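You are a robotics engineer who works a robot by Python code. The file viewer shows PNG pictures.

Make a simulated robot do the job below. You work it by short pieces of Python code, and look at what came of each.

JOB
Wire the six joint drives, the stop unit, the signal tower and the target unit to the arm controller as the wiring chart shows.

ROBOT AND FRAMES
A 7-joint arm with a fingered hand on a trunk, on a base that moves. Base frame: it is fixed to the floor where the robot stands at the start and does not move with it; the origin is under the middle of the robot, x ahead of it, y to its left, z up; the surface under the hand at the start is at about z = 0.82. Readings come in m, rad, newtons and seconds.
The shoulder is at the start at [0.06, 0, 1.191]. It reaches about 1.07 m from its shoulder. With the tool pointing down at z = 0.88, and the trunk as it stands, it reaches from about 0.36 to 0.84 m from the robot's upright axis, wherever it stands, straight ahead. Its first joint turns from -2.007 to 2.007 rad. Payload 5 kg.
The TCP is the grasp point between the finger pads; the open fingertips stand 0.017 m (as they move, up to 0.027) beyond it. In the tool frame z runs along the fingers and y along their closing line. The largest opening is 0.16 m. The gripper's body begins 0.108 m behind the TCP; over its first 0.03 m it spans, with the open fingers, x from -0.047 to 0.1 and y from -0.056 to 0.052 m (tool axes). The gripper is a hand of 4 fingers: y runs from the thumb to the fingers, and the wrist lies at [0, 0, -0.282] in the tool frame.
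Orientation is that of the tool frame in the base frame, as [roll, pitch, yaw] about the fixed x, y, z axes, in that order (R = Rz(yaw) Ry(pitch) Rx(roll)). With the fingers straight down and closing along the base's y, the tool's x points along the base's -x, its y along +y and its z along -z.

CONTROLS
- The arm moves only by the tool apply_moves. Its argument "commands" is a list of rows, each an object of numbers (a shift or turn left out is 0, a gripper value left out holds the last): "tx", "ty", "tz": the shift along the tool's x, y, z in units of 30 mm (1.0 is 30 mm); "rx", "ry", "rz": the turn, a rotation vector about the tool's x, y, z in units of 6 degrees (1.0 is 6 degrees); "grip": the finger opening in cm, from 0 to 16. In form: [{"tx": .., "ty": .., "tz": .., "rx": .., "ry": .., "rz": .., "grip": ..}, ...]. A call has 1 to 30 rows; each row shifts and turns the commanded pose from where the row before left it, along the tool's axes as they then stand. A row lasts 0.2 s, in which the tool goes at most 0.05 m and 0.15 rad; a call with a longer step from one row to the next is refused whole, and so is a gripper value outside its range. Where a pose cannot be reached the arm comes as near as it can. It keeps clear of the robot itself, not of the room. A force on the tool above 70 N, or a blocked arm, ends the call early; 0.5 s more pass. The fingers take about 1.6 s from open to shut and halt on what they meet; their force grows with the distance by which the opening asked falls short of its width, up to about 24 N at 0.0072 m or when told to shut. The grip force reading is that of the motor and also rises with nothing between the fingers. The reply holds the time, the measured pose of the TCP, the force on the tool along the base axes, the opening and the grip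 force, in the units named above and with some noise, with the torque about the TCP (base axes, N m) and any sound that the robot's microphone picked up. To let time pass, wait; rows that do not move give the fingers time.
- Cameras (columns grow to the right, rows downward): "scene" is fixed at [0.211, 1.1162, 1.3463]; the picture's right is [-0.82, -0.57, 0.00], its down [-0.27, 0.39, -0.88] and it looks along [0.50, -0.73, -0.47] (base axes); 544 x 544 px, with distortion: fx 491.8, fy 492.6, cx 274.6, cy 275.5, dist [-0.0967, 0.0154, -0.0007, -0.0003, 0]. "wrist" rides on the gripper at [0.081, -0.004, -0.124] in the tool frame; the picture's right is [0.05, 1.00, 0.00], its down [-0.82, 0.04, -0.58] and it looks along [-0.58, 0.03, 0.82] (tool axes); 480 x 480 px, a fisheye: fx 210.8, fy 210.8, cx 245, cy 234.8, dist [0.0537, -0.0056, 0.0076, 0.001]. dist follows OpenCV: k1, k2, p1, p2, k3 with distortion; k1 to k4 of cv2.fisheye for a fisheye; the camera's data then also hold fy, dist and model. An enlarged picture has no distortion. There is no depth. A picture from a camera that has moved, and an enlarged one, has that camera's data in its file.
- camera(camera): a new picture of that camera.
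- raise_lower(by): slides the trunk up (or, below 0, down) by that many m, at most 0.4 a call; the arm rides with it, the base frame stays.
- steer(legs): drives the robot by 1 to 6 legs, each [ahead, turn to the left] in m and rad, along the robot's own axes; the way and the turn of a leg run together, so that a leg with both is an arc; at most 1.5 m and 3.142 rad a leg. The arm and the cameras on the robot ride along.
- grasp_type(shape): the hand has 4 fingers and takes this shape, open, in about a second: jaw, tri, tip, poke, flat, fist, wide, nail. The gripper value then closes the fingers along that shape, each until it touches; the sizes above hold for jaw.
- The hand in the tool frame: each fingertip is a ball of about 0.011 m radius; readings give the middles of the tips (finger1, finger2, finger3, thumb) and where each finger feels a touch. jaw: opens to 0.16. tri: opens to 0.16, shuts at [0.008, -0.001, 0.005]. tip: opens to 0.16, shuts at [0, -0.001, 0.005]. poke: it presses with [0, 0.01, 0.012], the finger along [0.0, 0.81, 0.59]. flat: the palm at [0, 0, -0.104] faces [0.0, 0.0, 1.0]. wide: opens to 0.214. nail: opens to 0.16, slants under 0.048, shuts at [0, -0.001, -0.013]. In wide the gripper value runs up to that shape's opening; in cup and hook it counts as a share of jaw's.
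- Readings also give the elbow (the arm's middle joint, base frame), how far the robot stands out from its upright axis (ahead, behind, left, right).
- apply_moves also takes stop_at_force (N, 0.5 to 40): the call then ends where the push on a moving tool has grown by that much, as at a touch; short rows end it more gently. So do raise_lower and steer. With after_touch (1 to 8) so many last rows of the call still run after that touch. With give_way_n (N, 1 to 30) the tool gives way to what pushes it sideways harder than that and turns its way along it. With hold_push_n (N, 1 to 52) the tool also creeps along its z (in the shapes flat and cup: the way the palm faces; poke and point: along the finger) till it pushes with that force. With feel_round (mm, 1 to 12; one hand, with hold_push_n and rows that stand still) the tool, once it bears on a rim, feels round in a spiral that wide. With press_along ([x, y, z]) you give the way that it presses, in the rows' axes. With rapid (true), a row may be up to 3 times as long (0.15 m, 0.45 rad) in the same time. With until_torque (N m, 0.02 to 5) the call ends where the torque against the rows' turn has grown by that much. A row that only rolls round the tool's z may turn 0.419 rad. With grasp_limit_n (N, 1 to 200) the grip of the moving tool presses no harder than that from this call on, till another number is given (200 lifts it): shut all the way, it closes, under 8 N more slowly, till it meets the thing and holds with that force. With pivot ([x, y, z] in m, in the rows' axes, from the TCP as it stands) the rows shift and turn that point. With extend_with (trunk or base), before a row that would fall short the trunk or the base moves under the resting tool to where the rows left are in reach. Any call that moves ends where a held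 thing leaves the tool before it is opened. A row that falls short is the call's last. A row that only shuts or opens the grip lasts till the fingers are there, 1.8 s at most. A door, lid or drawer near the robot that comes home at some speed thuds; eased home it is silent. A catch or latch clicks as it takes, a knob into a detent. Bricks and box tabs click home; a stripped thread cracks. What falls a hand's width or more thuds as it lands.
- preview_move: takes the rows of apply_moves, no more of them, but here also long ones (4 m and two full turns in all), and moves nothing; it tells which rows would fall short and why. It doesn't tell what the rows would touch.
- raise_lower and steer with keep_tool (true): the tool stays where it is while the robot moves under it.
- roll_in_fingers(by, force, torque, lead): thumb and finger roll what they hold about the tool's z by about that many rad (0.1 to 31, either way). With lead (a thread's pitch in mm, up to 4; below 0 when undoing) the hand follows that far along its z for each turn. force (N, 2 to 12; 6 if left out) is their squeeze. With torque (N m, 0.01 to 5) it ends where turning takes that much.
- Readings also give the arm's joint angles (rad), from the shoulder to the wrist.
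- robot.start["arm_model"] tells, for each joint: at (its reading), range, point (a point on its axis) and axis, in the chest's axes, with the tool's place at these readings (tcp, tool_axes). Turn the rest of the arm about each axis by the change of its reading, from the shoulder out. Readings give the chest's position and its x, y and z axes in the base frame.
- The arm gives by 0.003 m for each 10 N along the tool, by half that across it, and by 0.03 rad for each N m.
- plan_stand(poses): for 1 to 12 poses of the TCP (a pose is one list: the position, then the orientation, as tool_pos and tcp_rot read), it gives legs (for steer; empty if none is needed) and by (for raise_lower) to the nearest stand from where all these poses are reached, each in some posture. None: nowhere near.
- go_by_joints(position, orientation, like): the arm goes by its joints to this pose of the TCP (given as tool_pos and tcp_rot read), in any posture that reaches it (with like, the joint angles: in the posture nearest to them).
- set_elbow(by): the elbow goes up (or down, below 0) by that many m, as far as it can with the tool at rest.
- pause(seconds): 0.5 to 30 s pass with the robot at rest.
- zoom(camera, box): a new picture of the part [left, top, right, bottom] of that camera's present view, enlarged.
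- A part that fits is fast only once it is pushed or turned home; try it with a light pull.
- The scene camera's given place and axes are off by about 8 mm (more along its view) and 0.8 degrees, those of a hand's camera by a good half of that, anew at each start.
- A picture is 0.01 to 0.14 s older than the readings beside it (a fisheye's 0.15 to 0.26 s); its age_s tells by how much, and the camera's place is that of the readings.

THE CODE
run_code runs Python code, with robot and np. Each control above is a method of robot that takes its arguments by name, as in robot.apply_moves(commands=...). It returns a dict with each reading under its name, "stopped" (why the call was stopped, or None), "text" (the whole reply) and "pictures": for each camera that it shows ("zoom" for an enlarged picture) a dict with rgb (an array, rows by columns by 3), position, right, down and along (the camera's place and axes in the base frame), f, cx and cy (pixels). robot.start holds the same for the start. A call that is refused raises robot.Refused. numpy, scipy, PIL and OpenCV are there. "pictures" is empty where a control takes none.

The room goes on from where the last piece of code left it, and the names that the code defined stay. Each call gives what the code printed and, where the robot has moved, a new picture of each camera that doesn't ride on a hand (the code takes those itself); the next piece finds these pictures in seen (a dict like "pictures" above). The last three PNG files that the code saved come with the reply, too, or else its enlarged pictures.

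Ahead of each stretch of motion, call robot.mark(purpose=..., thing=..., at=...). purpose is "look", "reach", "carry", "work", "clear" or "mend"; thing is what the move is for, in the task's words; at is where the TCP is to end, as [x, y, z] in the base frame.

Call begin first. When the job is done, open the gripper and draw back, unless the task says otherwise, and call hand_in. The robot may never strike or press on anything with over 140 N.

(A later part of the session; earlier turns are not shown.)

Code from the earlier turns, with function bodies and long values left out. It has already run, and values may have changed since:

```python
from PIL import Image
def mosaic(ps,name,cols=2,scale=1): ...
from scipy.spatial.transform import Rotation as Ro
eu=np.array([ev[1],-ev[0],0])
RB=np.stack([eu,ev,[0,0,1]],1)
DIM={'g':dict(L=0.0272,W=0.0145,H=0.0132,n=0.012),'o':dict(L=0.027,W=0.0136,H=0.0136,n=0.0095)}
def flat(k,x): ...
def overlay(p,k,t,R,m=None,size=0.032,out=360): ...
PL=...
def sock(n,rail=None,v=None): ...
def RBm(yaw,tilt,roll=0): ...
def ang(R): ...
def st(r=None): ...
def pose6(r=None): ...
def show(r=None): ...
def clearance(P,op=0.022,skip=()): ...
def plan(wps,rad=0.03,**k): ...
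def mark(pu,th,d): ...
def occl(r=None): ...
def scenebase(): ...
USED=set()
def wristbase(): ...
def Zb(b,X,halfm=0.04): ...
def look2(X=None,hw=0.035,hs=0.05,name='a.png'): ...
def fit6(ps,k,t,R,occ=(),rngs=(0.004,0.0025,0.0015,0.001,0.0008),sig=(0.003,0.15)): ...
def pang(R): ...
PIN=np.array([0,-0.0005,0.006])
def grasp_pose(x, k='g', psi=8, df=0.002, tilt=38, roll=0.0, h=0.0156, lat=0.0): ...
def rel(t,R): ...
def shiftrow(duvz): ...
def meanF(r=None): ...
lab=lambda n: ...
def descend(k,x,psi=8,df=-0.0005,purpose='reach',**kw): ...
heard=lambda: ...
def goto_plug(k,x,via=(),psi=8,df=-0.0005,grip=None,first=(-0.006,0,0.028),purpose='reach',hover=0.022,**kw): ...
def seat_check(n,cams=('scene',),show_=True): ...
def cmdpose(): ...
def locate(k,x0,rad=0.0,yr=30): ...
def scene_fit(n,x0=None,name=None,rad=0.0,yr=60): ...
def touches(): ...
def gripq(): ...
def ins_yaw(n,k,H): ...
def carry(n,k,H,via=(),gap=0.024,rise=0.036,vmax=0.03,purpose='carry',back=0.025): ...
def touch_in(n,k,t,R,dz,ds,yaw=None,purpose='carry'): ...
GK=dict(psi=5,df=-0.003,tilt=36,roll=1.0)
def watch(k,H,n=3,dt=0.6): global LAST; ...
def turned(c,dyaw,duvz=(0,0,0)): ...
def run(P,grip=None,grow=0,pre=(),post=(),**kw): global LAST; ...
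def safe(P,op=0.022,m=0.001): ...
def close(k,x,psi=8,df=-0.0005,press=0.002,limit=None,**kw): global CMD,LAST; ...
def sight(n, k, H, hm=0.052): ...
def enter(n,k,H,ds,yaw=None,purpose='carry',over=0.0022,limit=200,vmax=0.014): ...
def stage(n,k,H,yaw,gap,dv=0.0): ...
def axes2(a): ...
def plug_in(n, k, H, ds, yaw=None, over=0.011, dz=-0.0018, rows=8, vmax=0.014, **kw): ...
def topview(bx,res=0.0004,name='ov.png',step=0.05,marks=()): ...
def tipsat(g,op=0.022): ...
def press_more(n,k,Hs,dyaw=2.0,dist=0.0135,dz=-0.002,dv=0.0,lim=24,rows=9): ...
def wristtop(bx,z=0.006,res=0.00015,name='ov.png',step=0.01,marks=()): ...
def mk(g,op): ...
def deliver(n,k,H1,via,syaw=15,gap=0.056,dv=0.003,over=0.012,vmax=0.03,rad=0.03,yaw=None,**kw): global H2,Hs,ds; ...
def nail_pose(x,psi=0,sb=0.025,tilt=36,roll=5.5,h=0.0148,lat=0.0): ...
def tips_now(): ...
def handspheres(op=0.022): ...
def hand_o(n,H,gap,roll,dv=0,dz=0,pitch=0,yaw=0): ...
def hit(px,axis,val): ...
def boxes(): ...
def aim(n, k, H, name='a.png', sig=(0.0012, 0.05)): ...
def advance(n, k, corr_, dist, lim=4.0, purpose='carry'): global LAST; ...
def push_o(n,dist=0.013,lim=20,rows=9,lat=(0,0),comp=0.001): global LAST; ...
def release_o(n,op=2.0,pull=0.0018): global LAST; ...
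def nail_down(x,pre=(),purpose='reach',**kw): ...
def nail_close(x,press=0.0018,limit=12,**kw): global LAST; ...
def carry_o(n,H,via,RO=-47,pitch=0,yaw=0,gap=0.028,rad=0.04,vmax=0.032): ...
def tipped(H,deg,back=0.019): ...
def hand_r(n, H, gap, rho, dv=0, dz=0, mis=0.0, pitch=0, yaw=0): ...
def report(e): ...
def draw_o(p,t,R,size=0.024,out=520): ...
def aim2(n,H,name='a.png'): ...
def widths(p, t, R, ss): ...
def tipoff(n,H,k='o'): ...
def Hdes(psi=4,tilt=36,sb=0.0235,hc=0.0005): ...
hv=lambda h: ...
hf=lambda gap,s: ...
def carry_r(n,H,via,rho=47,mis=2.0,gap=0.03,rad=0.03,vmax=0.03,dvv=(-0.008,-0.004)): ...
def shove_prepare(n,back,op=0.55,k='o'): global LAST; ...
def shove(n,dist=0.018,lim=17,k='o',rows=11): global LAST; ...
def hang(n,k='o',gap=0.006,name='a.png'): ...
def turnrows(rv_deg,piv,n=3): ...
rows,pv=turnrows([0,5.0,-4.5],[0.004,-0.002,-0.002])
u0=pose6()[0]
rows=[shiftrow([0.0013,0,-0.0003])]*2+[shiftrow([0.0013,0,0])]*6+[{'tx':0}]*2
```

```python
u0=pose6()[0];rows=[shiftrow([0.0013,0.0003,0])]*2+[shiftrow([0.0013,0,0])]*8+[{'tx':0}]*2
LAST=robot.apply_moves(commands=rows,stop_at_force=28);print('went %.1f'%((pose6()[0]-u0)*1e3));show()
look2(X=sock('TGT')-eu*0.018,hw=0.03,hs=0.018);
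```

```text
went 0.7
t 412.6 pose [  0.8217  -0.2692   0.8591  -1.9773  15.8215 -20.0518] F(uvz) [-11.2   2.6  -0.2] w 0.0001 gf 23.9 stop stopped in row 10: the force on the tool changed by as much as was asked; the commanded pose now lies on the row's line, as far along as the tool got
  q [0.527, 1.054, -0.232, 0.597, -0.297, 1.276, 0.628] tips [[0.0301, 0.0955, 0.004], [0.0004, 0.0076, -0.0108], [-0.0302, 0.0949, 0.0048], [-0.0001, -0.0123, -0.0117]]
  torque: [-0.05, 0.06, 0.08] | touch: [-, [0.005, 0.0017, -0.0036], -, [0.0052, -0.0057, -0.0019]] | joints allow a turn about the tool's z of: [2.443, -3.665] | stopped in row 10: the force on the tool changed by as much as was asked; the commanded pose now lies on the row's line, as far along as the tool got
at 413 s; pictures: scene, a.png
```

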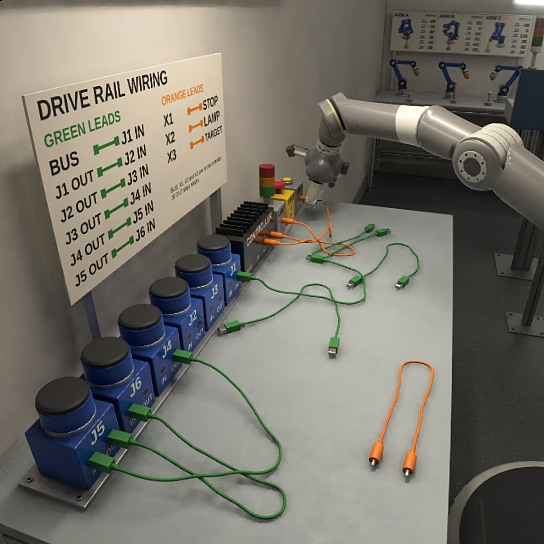

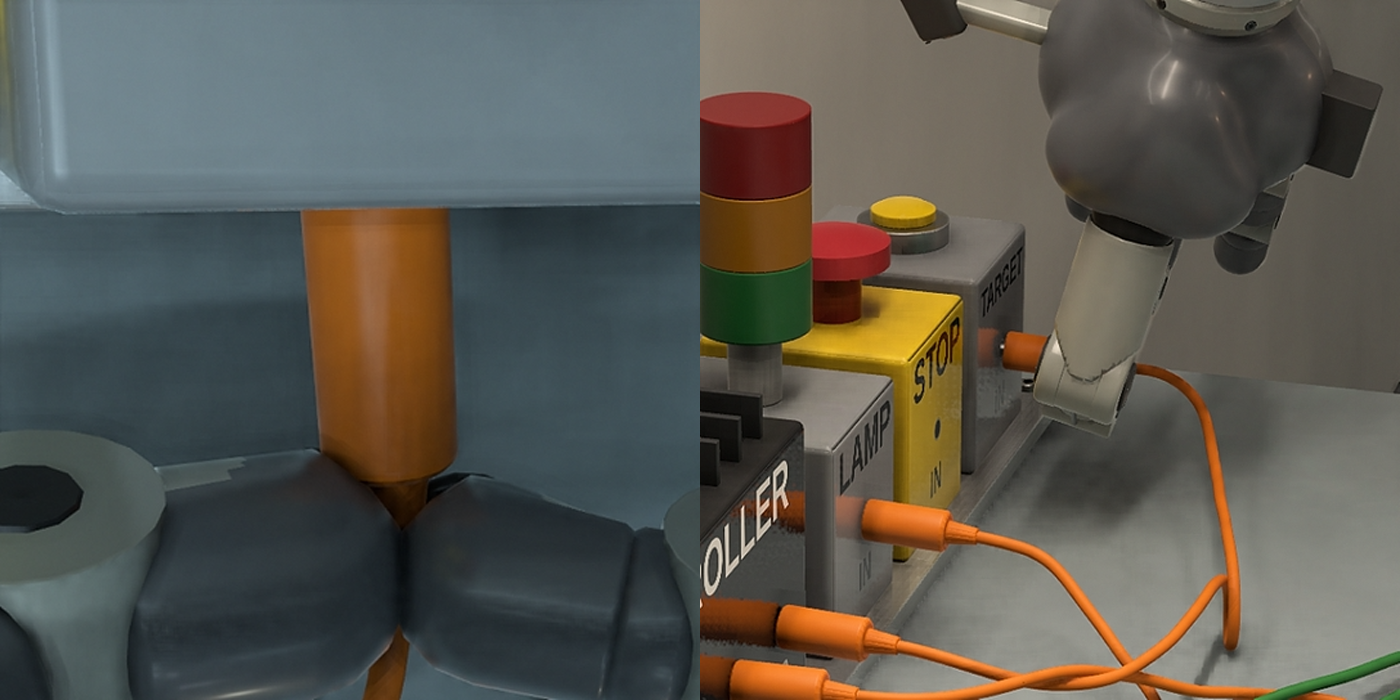

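```python
def seat_servo(n,target=18,steps=6,bias=(0.0,0.0),k='o'):
    global LAST
    for i in range(steps):
        F=meanF();du=float(np.clip((target+F[0])*0.0003,-0.002,0.0025)) if i else 0.0
        d=np.array([du,np.clip(F[1]*0.00035,-0.0012,0.0012)+bias[0]*du,np.clip(F[2]*0.0003,-0.0012,0.0012)+bias[1]*du])
        LAST=robot.apply_moves(commands=[shiftrow(d),{'tx':0},{'tx':0}]);print((d*1e3).round(1),pose6()[:3],meanF().round(1),heard())
        if heard() or touches()[1] is None: break
seat_servo('TGT',bias=(0.15,0.0))
look2(X=sock('TGT')-eu*0.018,hw=0.03,hs=0.018);
```

```text
[ 0.   0.9 -0.1] [ 0.8216 -0.2686  0.8591] [-7.8  0.1 -0.6] []
[ 2.5  0.4 -0.2] [ 0.8218 -0.269   0.8588] [-14.2   2.2  -0.6] []
[ 1.1  0.9 -0.2] [ 0.8218 -0.2689  0.8588] [-16.7   1.4  -0.6] []
[ 0.4  0.5 -0.2] [ 0.8219 -0.2687  0.8587] [-18.1   0.4  -0.5] []
[-0.   0.1 -0.2] [ 0.8231 -0.2683  0.8591] [-17.7  -0.2   0.7] []
[ 0.1 -0.   0.2] [ 0.8233 -0.2684  0.8587] [-21.4   2.2   0.4] []
at 417 s; pictures: scene, a.png
```

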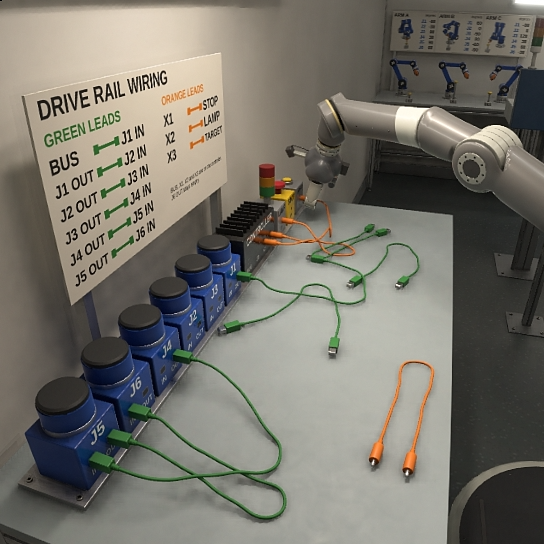

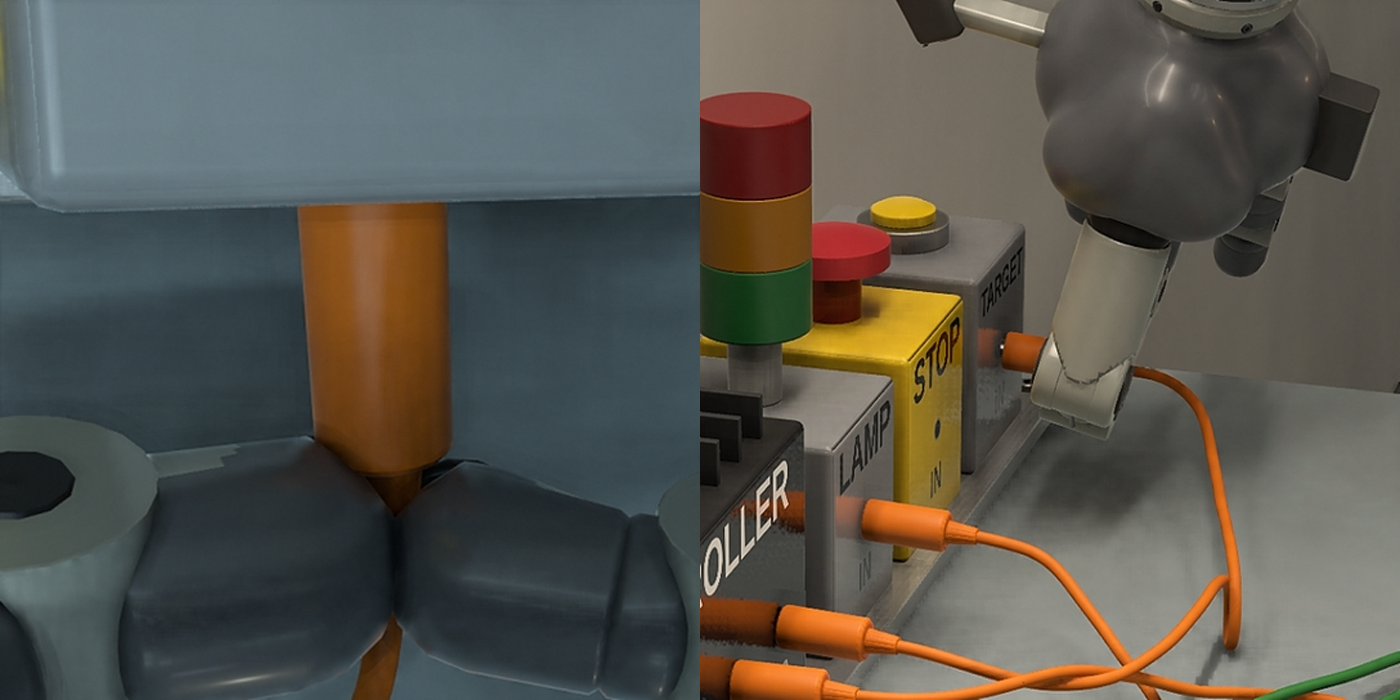

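```python
hang('TGT',gap=0.002,name='b.png');show()
sb=scenebase();ims=[]
for n_ in('TGT','LAMP'):
    p=Zb(sb,sock(n_)-eu*0.01,0.02);ims.append(draw_o(p,sock(n_)-eu*(0.002 if n_=='TGT' else 0),RB,0.03,700))
mosaic(ims,'a.png',cols=2)
```

```text
front [-0.7 -1.6 -0.5] ang [ 6.1  7.7 -0.5] [56, 30] [0.6 1.9 0.7]
t 417.0 pose [  0.8233  -0.2684   0.8587  -2.2264  15.7551 -20.0022] F(uvz) [-21.1   1.4   0.4] w 0.0001 gf 24.1 stop None
  q [0.524, 1.065, -0.236, 0.579, -0.3, 1.288, 0.632] tips [[0.0301, 0.0955, 0.004], [0.0004, 0.0076, -0.0108], [-0.0302, 0.0949, 0.0048], [0.0001, -0.013, -0.0125]]
  mean force: [-21.18, -3.99, 0.45] | torque: [-0.01, 0.03, 0.1] | touch: [-, [0.0032, 0.0003, -0.005], -, [0.0046, -0.0053, -0.0033]] | joints allow a turn about the tool's z of: [2.443, -3.665]
at 417 s; pictures: b.png, a.png
```

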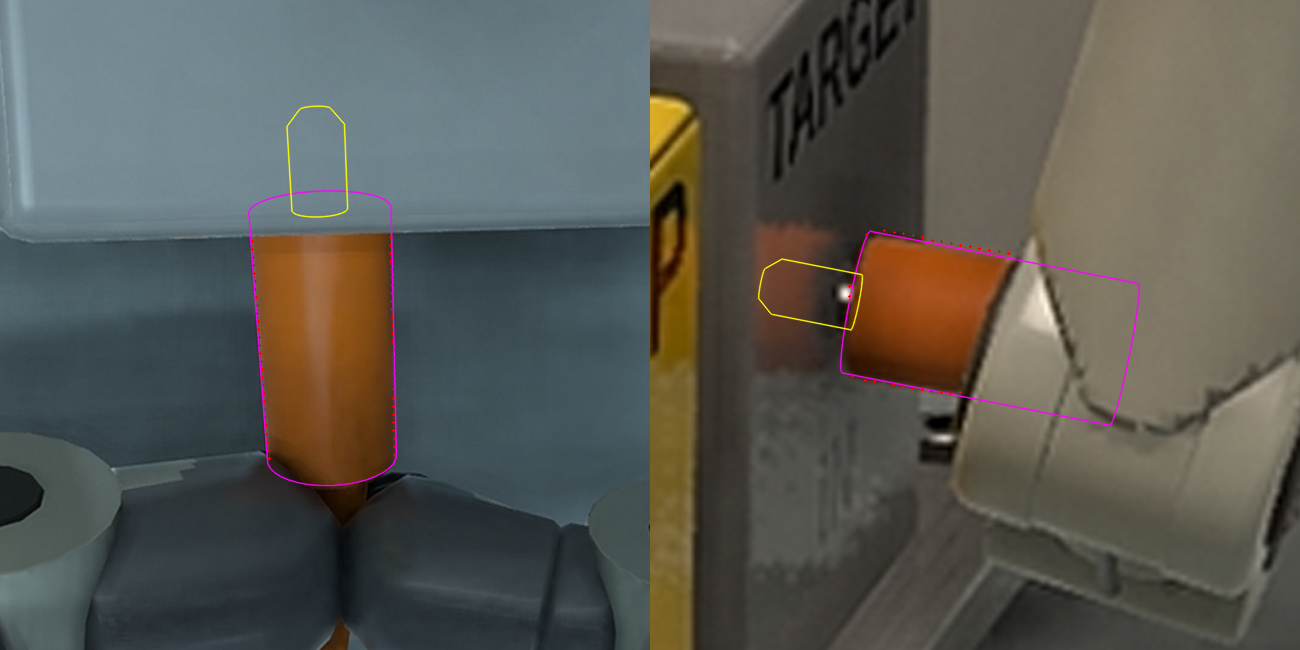

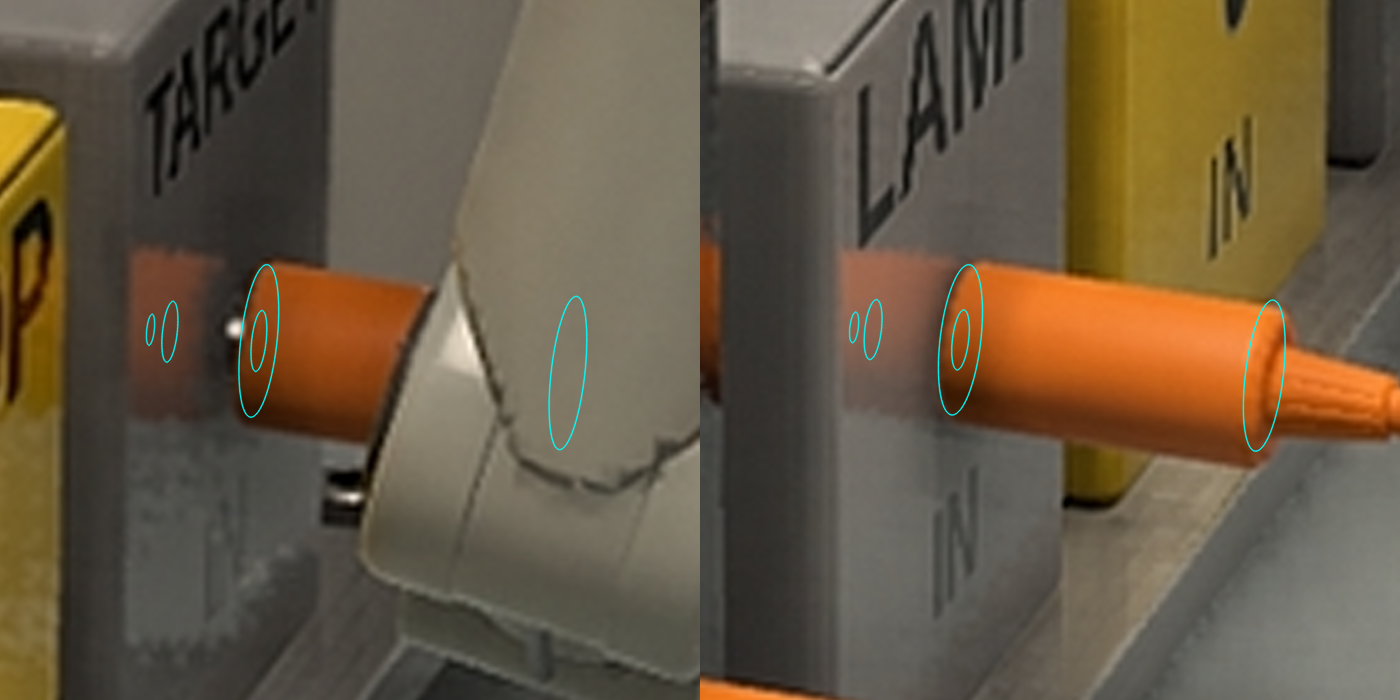

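```python
import inspect
show()
print(DIM, PIN)
look2(X=sock('TGT')-eu*0.016,hw=0.028,hs=0.028,name='a.png')
t_,R_=hang('TGT','o',0.002,name='b.png')
rel(t_,R_)
Image.fromarray(scenebase()['rgb']).resize((1088,1088)).save('c.png')
```

```text
t 417.0 pose [  0.8233  -0.2684   0.8587  -2.2264  15.7551 -20.0022] F(uvz) [-21.1   1.4   0.4] w 0.0001 gf 24.1 stop None
  q [0.524, 1.065, -0.236, 0.579, -0.3, 1.288, 0.632] tips [[0.0301, 0.0955, 0.004], [0.0004, 0.0076, -0.0108], [-0.0302, 0.0949, 0.0048], [0.0001, -0.013, -0.0125]]
  mean force: [-21.18, -3.99, 0.45] | torque: [-0.01, 0.03, 0.1] | touch: [-, [0.0032, 0.0003, -0.005], -, [0.0046, -0.0053, -0.0033]] | joints allow a turn about the tool's z of: [2.443, -3.665]
{'g': {'L': np.float64(0.02747459229196574), 'W': np.float64(0.014667127612587184), 'H': np.float64(0.013909702367157004), 'n': 0.0124}, 'o': {'L': np.float64(0.026918467811505614), 'W': np.float64(0.014036478221976005), 'H': np.float64(0.014036478221976005), 'n': 0.0095}} [ 0.     -0.0005  0.006 ]
front [-0.8 -1.6 -0.5] ang [ 6.2  7.8 -0.5] [56, 31] [0.6 2.1 0.8]
  finger [-36.5  -5.6  11.2] thumb [-35.2  14.3   5.6] psi 8.4
at 417 s; pictures: a.png, b.png, c.png
```

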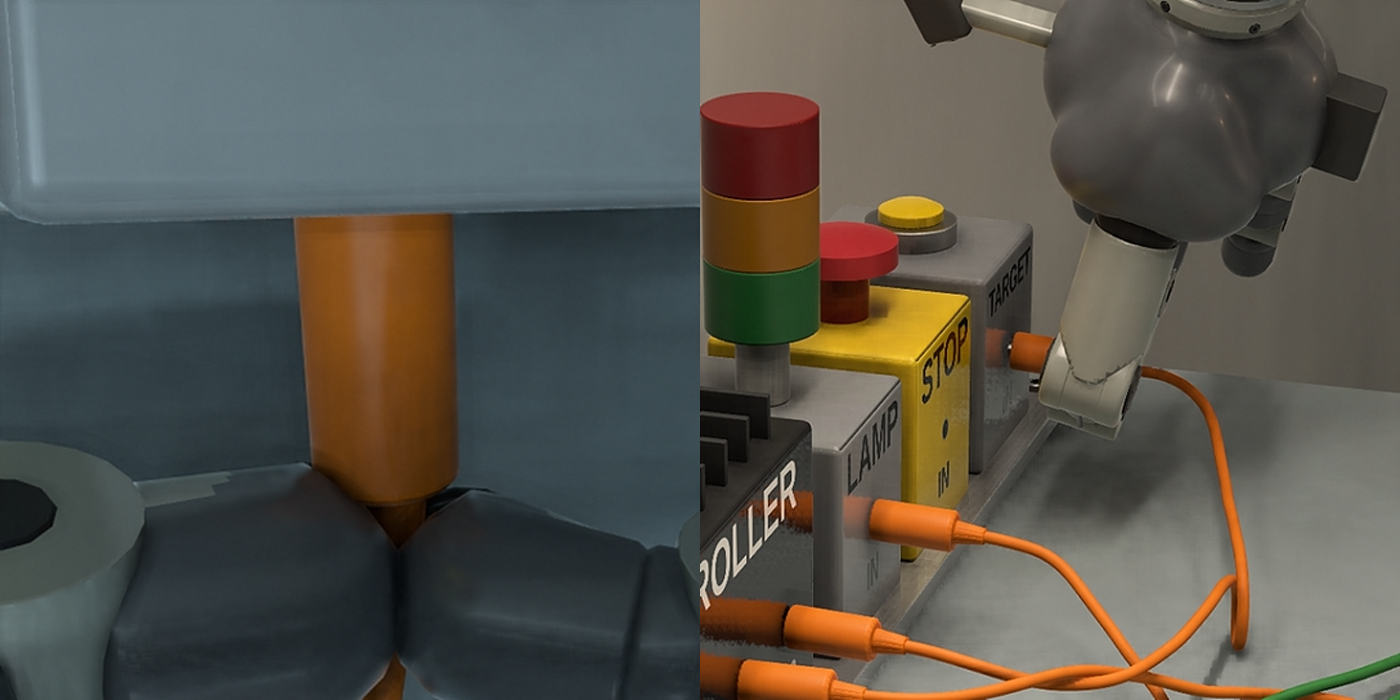

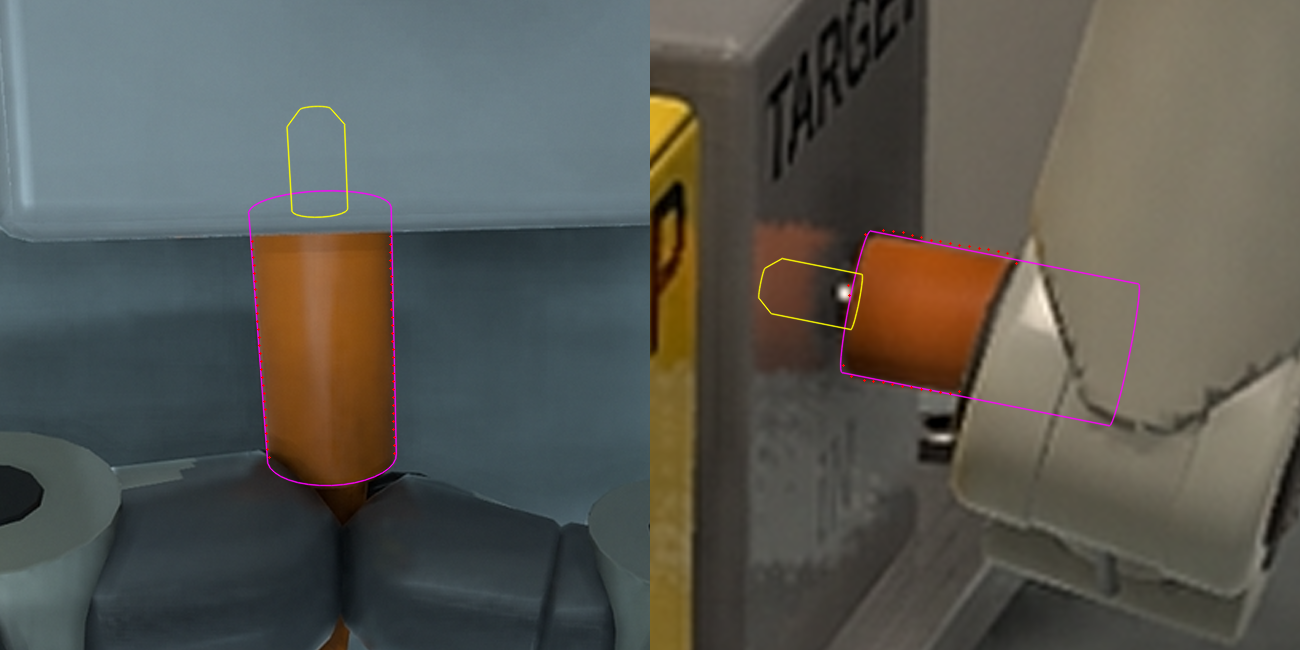

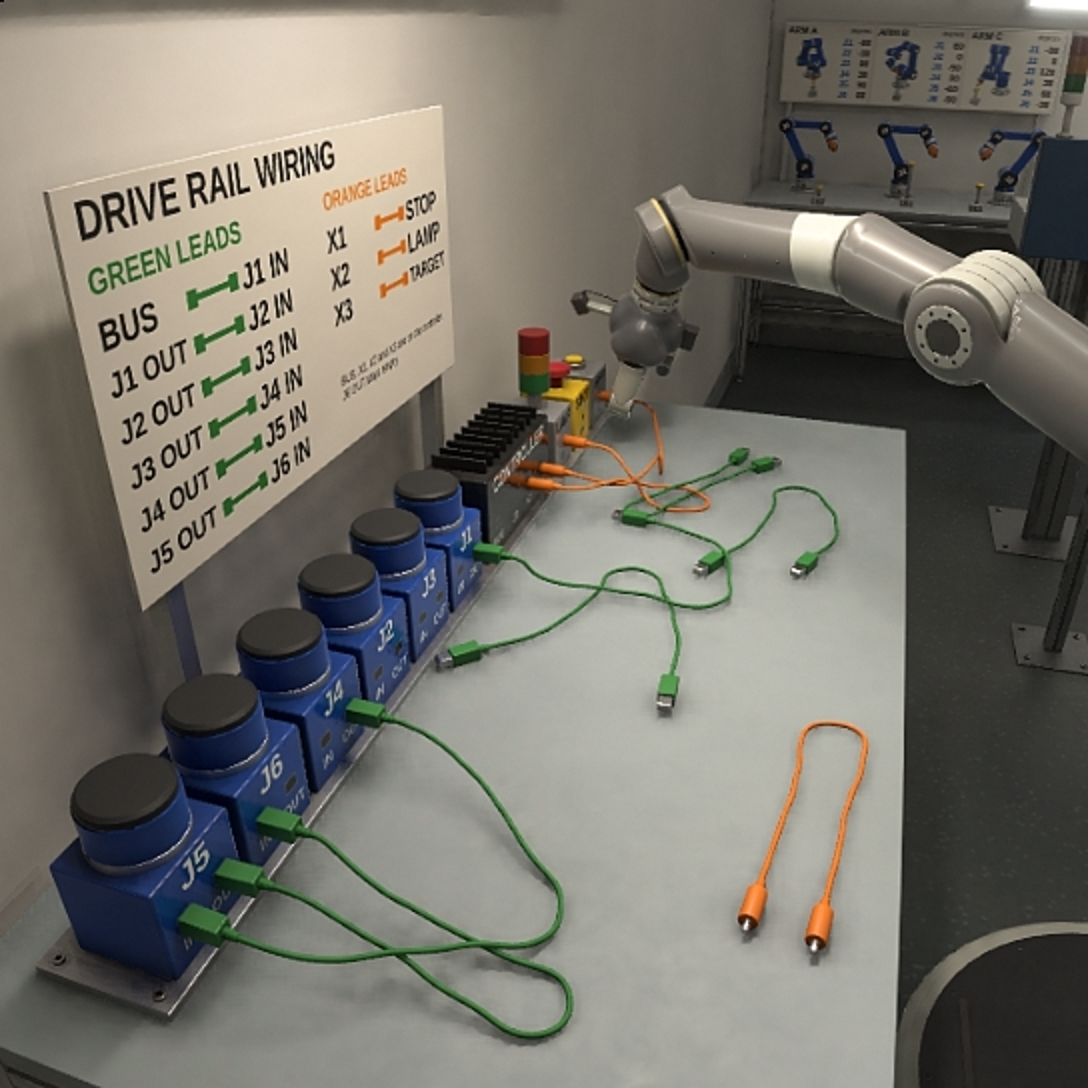

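```python
def swing(c,piv,dyaw,dpitch,fr=(1,1),du=0):
    # hand pose after the plug's tail has been swung about piv (bench); fr: share of the turn the hand itself follows
    Rs=Ro.from_euler('ZY',[dyaw,-dpitch],degrees=True).as_matrix();Rh=Ro.from_euler('ZY',[dyaw*fr[0],-dpitch*fr[1]],degrees=True).as_matrix()
    R=RB.T@RBm(*c[3:]);pn=np.array([0.004,-0.002,-0.006]);pc=c[:3]+R@pn;pc2=piv+Rs@(pc-piv);R2=Rh@R
    return np.r_[pc2-R2@pn+[du,0,0],ang(RB@R2)]
p_,R_=cmdpose();c=np.r_[RB.T@p_,ang(R_)];c[1:3]=pose6()[1:3]
piv=RB.T@sock('TGT')+[0.008,0,0]
P=np.array([swing(c,piv,-5.5*s,-6.5*s,(0.7,0.5),du=-0.004*min(1,2*s)) for s in (0.15,0.35,0.6,0.85,1.0)])
print(c,P[-1],clearance(P,0.005))
mark('work','orange lead plug into TARGET, levelled',P[-1])
run(P,post=[{'tx':0}]*2);show();print(meanF())
t_,R_=hang('TGT','o',0.001,name='b.png')
```

```text
[  0.8317  -0.2684   0.8587  -2.2264  15.7551 -20.0022] [  0.8271  -0.2651   0.8625  -4.8905  12.2968 -20.0948] {'units': 0.017}
t 418.5 pose [  0.8237  -0.2613   0.8621  -4.8664  12.3411 -20.1658] F(uvz) [-1.2 -2.3 -3. ] w 0.0001 gf 24.0 stop None
  q [0.522, 1.196, -0.3, 0.307, -0.38, 1.541, 0.616] tips [[0.0301, 0.0955, 0.004], [0.0004, 0.0076, -0.0108], [-0.0302, 0.0949, 0.0048], [0.0001, -0.013, -0.0125]]
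  mean force: [-2.32, -2.53, -2.61] | torque: [-0.05, 0.12, -0.13] | touch: [-, [0.004, 0.0016, -0.0027], -, [0.003, -0.004, -0.0025]] | joints allow a turn about the tool's z of: [2.443, -3.665] | heard: snap
[-2.9477 -1.759  -2.61  ]
front [-0.   1.   0.6] ang [ 0.9  8.1 -0. ] [45, 15] [0.6 1.  0.5]
at 419 s; pictures: scene, b.png
```

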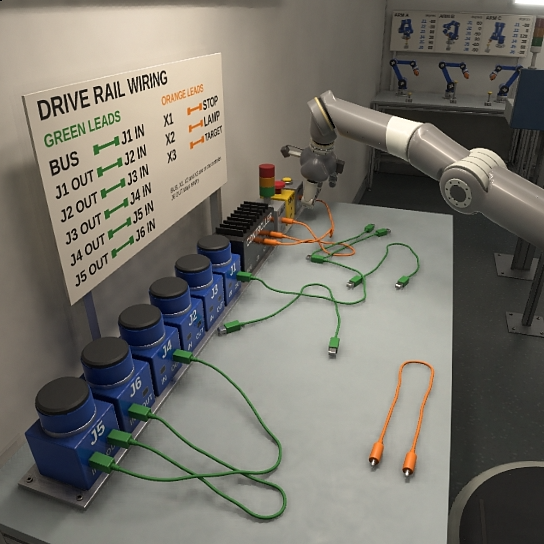

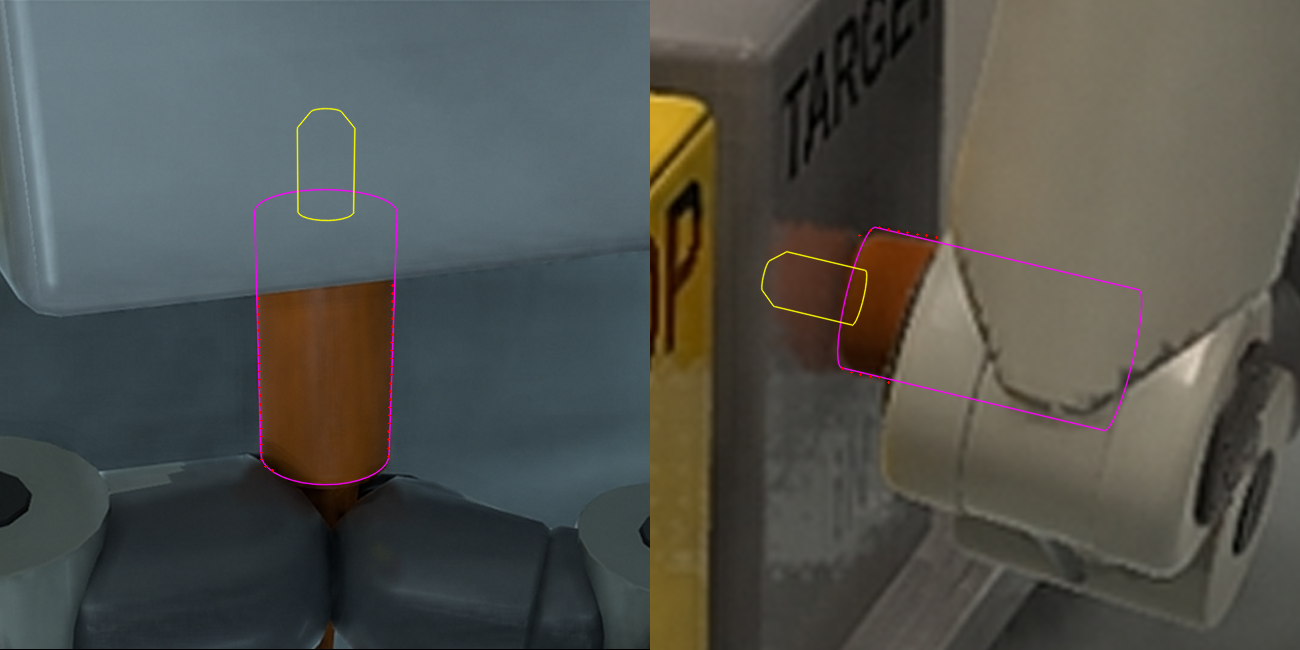

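```python
release_o('TGT',op=2.4,pull=0.0015)
topview((0.45,0.87,-0.32,0.62),res=0.0007,name='ov.png')
```

```text
pull F [ 4.2 -3.2 -1.5] [] [None, [0.0044, 0.0009, -0.0026], None, [0.0032, -0.004, -0.0028]]
t 421.0 pose [  0.8225  -0.2613   0.8611  -4.7806  12.4583 -20.1012] F(uvz) [ 0.3 -0.7 -0.2] w 0.0227 gf 0.1 stop None
  q [0.518, 1.176, -0.295, 0.346, -0.374, 1.515, 0.625] tips [[0.03, 0.1252, -0.0152], [0.0003, 0.0234, -0.0113], [-0.0298, 0.125, -0.0153], [-0.0001, -0.0245, -0.0137]]
  mean force: [1.69, -0.23, -0.47] | torque: [0.0, 0.01, -0.02] | joints allow a turn about the tool's z of: [2.443, -3.665]
at 421 s; pictures: scene, b.png, ov.png
```

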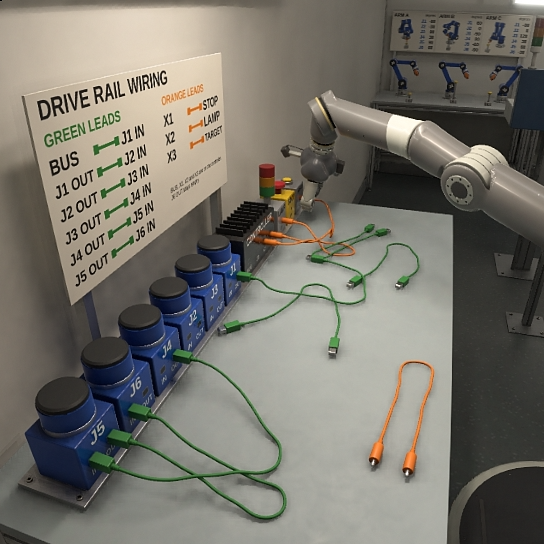

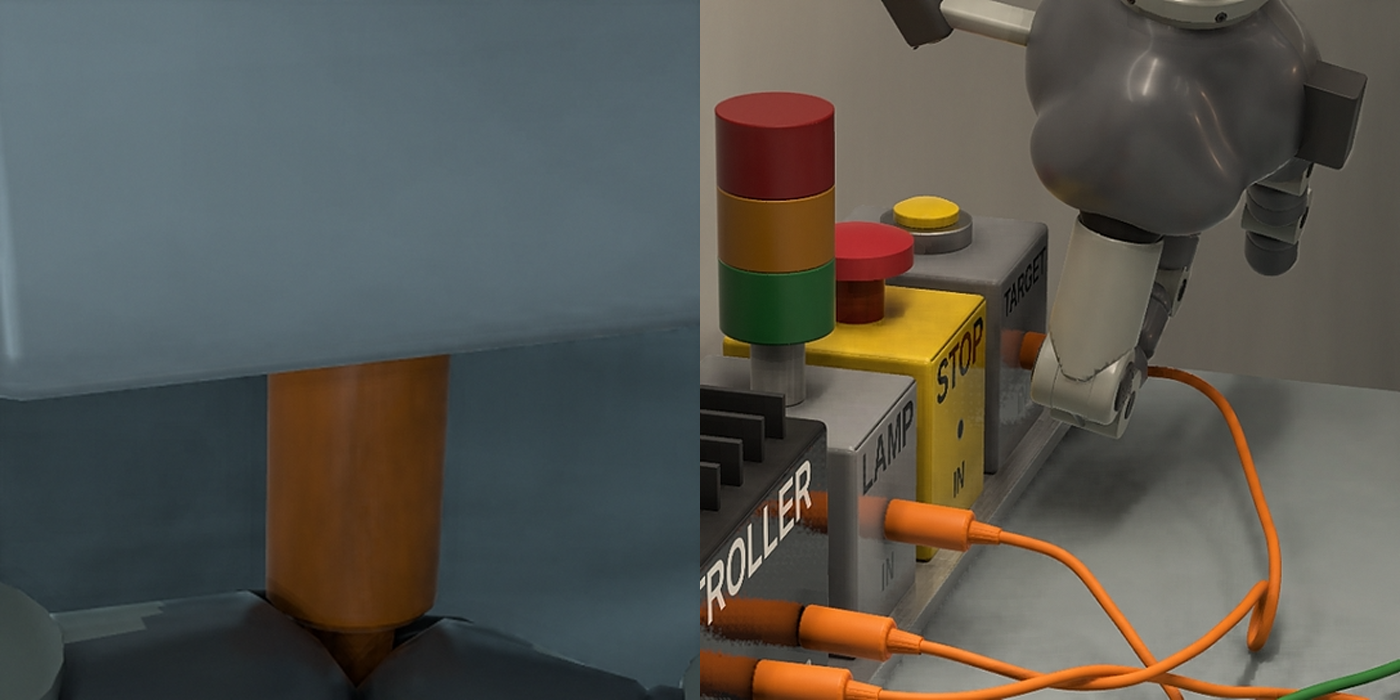

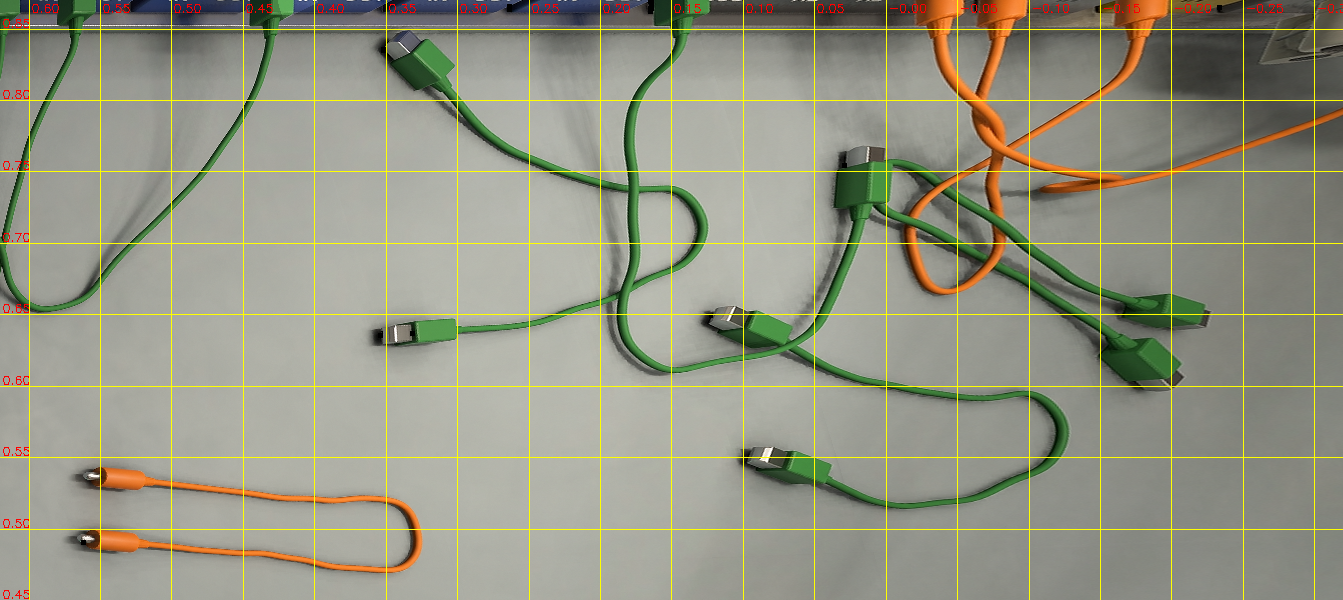

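```python
print(PL, GK, USED)
PL['G3b']=scene_fit('G3b',np.array([0.637,0.335,87.]),name='a.png',rad=0.004,yr=15)
PL['G3a']=scene_fit('G3a',np.array([0.835,0.33,35.]),name='b.png',rad=0.008,yr=25)
g=grasp_pose(PL['G3b'],'g',**GK);print(g,tipsat(g,0.02))
topview((0.58,0.87,0.1,0.55),res=0.0004,name='ov.png',marks=mk(g,0.02))
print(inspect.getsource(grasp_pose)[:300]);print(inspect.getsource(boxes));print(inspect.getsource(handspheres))
```

```text
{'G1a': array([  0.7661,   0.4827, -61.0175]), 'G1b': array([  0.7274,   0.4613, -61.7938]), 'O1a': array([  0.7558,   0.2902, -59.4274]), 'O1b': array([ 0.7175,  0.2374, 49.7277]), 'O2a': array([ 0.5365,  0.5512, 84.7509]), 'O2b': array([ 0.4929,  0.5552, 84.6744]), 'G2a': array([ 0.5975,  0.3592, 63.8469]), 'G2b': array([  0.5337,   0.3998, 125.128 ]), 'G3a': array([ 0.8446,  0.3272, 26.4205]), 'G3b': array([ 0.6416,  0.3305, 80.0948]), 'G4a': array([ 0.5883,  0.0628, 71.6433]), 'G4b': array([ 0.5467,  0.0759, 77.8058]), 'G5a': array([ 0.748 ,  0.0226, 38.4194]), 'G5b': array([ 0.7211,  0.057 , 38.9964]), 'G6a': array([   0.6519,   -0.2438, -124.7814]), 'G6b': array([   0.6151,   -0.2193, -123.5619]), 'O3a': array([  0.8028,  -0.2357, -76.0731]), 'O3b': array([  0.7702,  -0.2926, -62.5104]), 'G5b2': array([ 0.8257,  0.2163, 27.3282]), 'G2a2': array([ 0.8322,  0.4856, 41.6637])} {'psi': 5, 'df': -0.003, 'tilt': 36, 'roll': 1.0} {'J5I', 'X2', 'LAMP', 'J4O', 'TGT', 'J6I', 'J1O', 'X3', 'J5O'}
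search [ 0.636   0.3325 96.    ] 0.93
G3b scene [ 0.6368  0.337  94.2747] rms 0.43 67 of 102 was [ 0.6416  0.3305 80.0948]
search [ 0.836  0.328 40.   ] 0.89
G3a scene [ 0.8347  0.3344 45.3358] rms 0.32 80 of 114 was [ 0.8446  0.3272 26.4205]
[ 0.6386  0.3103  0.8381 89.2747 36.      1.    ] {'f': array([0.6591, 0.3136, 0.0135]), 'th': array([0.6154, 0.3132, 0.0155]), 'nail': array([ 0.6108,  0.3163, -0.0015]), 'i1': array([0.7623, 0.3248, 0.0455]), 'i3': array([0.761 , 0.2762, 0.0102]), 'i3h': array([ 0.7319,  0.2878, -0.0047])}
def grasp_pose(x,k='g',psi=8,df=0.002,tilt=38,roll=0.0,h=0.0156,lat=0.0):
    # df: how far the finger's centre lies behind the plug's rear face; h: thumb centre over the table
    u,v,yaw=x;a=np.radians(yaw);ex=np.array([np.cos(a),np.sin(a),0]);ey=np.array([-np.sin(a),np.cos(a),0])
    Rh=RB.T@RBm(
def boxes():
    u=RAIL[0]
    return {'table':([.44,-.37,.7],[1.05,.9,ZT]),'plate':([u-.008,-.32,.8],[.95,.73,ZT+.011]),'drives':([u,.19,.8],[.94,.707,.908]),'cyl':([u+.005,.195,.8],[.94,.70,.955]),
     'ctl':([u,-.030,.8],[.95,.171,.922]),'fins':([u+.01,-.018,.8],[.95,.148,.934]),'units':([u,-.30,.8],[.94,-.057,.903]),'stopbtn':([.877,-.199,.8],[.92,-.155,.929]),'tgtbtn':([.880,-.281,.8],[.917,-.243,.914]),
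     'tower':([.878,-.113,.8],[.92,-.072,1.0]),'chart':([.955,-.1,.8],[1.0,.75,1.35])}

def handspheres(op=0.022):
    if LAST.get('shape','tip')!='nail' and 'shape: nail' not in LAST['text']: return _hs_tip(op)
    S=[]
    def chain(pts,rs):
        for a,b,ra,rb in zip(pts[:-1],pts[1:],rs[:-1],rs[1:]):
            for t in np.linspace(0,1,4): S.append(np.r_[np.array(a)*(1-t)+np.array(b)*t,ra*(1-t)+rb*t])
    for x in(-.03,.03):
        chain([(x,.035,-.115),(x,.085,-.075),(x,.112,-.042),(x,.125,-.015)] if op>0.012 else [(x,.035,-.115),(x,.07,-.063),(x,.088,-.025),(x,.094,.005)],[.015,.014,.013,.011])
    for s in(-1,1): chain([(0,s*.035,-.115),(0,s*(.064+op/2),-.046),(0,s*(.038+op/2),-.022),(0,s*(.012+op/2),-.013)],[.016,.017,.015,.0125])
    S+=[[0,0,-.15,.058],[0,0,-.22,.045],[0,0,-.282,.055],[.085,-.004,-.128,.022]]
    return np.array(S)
at 421 s; pictures: a.png, b.png, ov.png
```

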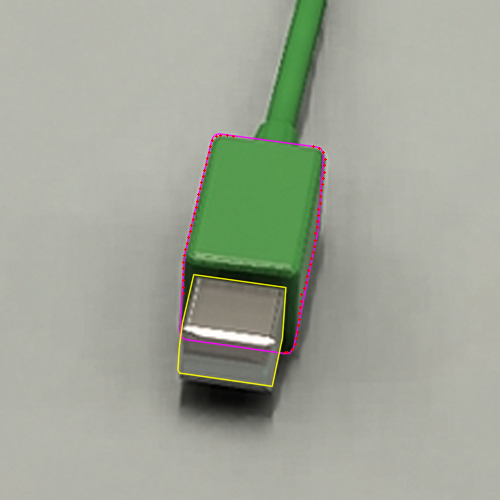

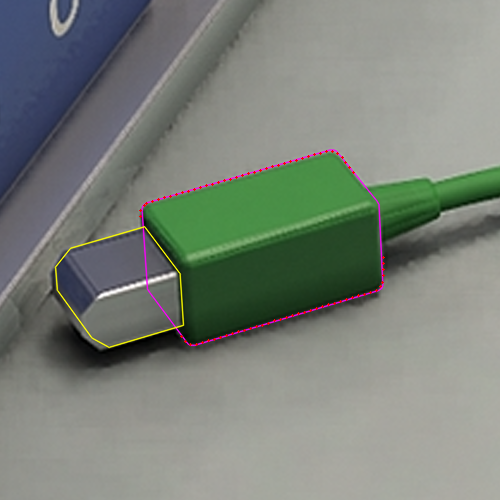

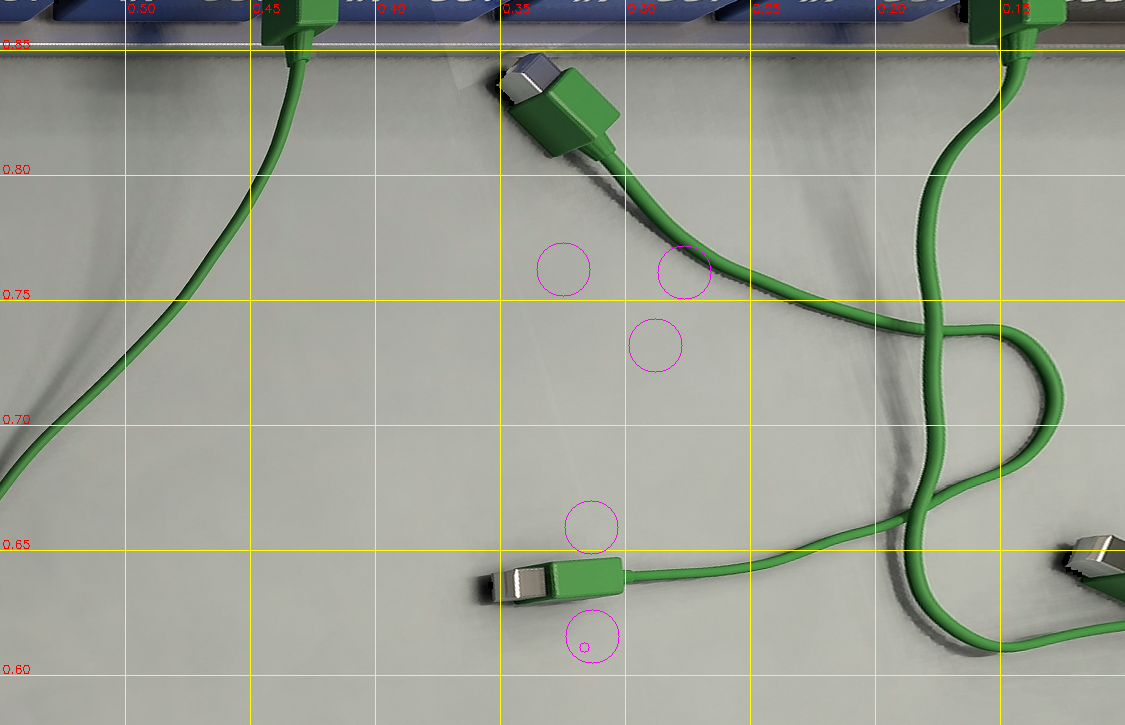

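```python
c=pose6();zt=RB.T@st()[1][:,2]
w1=c+np.r_[-zt*0.035,0,0,0]+[-0.006,0,0,0,0,0];w2=np.array([0.765,-0.215,0.935,3,24,-10])
P=safe(plan([w1,w2],rad=0.02,vmax=0.035),0.024)
mark('clear','orange lead plug in TARGET',w2);run(P)
LAST=robot.grasp_type(shape='tip');show()
x=goto_plug('g',PL['G3b'],via=[np.array([0.68,0.08,0.935,50,33,0])],grip=2.1,first=(-0.01,0.03,0),**GK)
PL['G3b']=x
im=seat_check('TGT');Image.fromarray(im).save('a.png')
g=grasp_pose(x,'g',**GK);wristtop((0.60,0.80,0.22,0.38),res=0.00025,marks=mk(g,0.021))
```

```text
rows 6 {}
t 423.7 pose [  0.7631  -0.2169   0.9356   2.929   24.2286 -10.0311] F(uvz) [ 0.9 -0.3 -0.3] w 0.1601 gf 0.0 stop None
  q [0.642, 0.677, -0.075, 1.073, -0.079, 1.134, 0.436] tips [[0.03, 0.1252, -0.0152], [-0.0001, 0.0889, 0.0072], [-0.0298, 0.125, -0.0153], [-0.0001, -0.0888, 0.0047]]
  torque: [0.01, -0.03, 0.01]
reach rows 17 {}
t 427.6 pose [ 0.6381  0.3117  0.86   89.2429 36.0494  1.2783] F(uvz) [-0.5  0.2 -0.4] w 0.0196 gf 0.1 stop None
  q [0.59, 0.461, 0.511, 1.772, 0.117, 1.264, -0.653] tips [[0.0303, 0.124, -0.015], [0.0007, 0.0207, 0.006], [-0.0298, 0.125, -0.0153], [0.0008, -0.0233, 0.0041]]
  torque: [-0.01, 0.02, -0.04] | joints allow a turn about the tool's z of: [4.014, -3.142]
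plug [ 0.6364  0.3375 94.1618] rms 0.37 n 94
TGT seat: front [0.  0.  0.1] ang [-2.1  2.   0.3] sd 0.42 [65]
at 428 s; pictures: scene, a.png, ov.png
```

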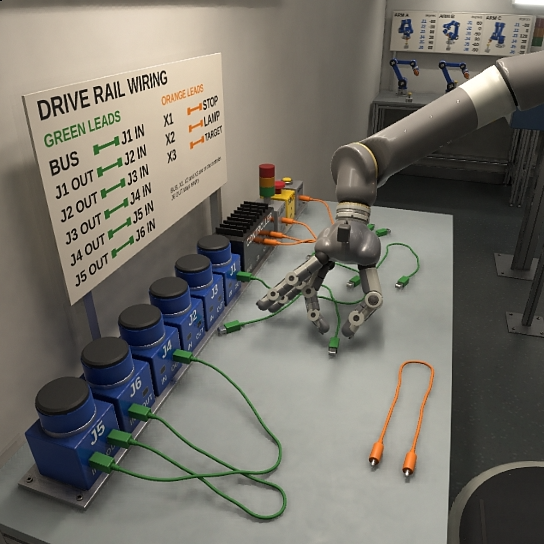

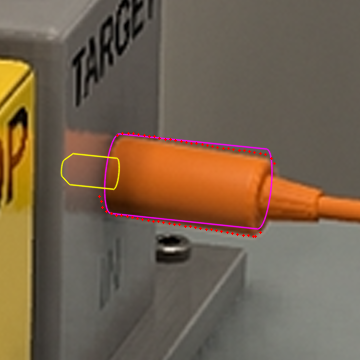

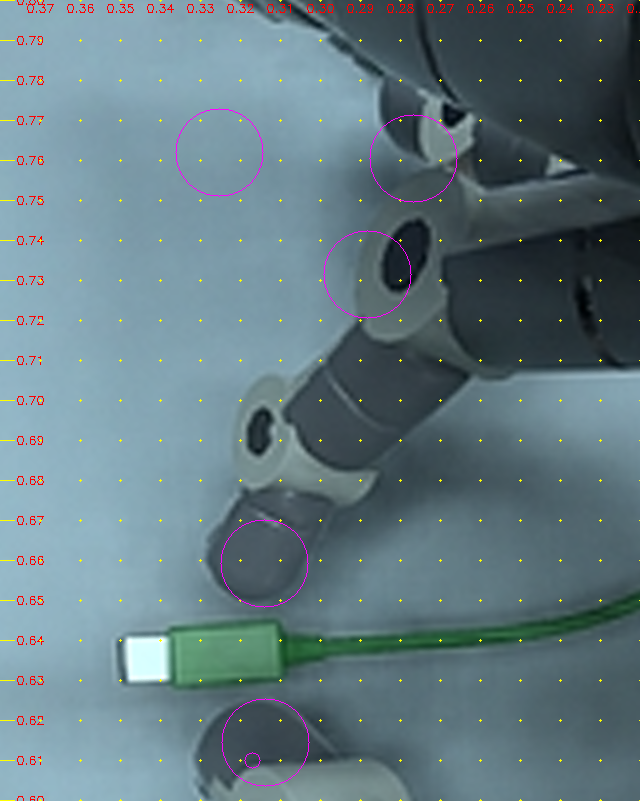

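```python
g=descend('g',x,**GK);show();print(tips_now())
x,p=locate('g',x);rel(*flat('g',x));print(grasp_pose(x,'g',**GK)-pose6())
look2(hw=0.03,hs=0.08)
```

```text
down: dz 0.8 True ['touch: [-, -, -, [-0.0081, -0.0258, 0.0189]]']
t 430.2 pose [ 0.6384  0.309   0.8389 89.113  36.1584  0.8601] F(uvz) [ 0.  -0.6  2.1] w 0.0196 gf 0.0 stop stopped in row 10: the force on the tool changed by as much as was asked; the commanded pose now lies on the row's line, as far along as the tool got
  q [0.592, 0.485, 0.508, 1.796, 0.138, 1.211, -0.668] tips [[0.0303, 0.124, -0.015], [0.0007, 0.0207, 0.006], [-0.0298, 0.125, -0.0153], [0.0008, -0.0233, 0.0041]]
  torque: [0.01, 0.04, 0.02] | touch: [-, -, -, [-0.0081, -0.0258, 0.0189]] | joints allow a turn about the tool's z of: [4.014, -3.142] | stopped in row 10: the force on the tool changed by as much as was asked; the commanded pose now lies on the row's line, as far along as the tool got
[[0.7631 0.3227 0.0476]
 [0.6591 0.3128 0.0147]
 [0.7628 0.274  0.0124]
 [0.6151 0.3124 0.017 ]]
plug [ 0.6372  0.3372 94.1519] rms 0.58 n 94
  finger [-25.9 -20.1   7.8] thumb [-23.1  23.8  10. ] psi 5.0
[ 0.0005  0.0014 -0.0008  0.0389 -0.1584  0.1399]
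at 430 s; pictures: scene, a.png
```

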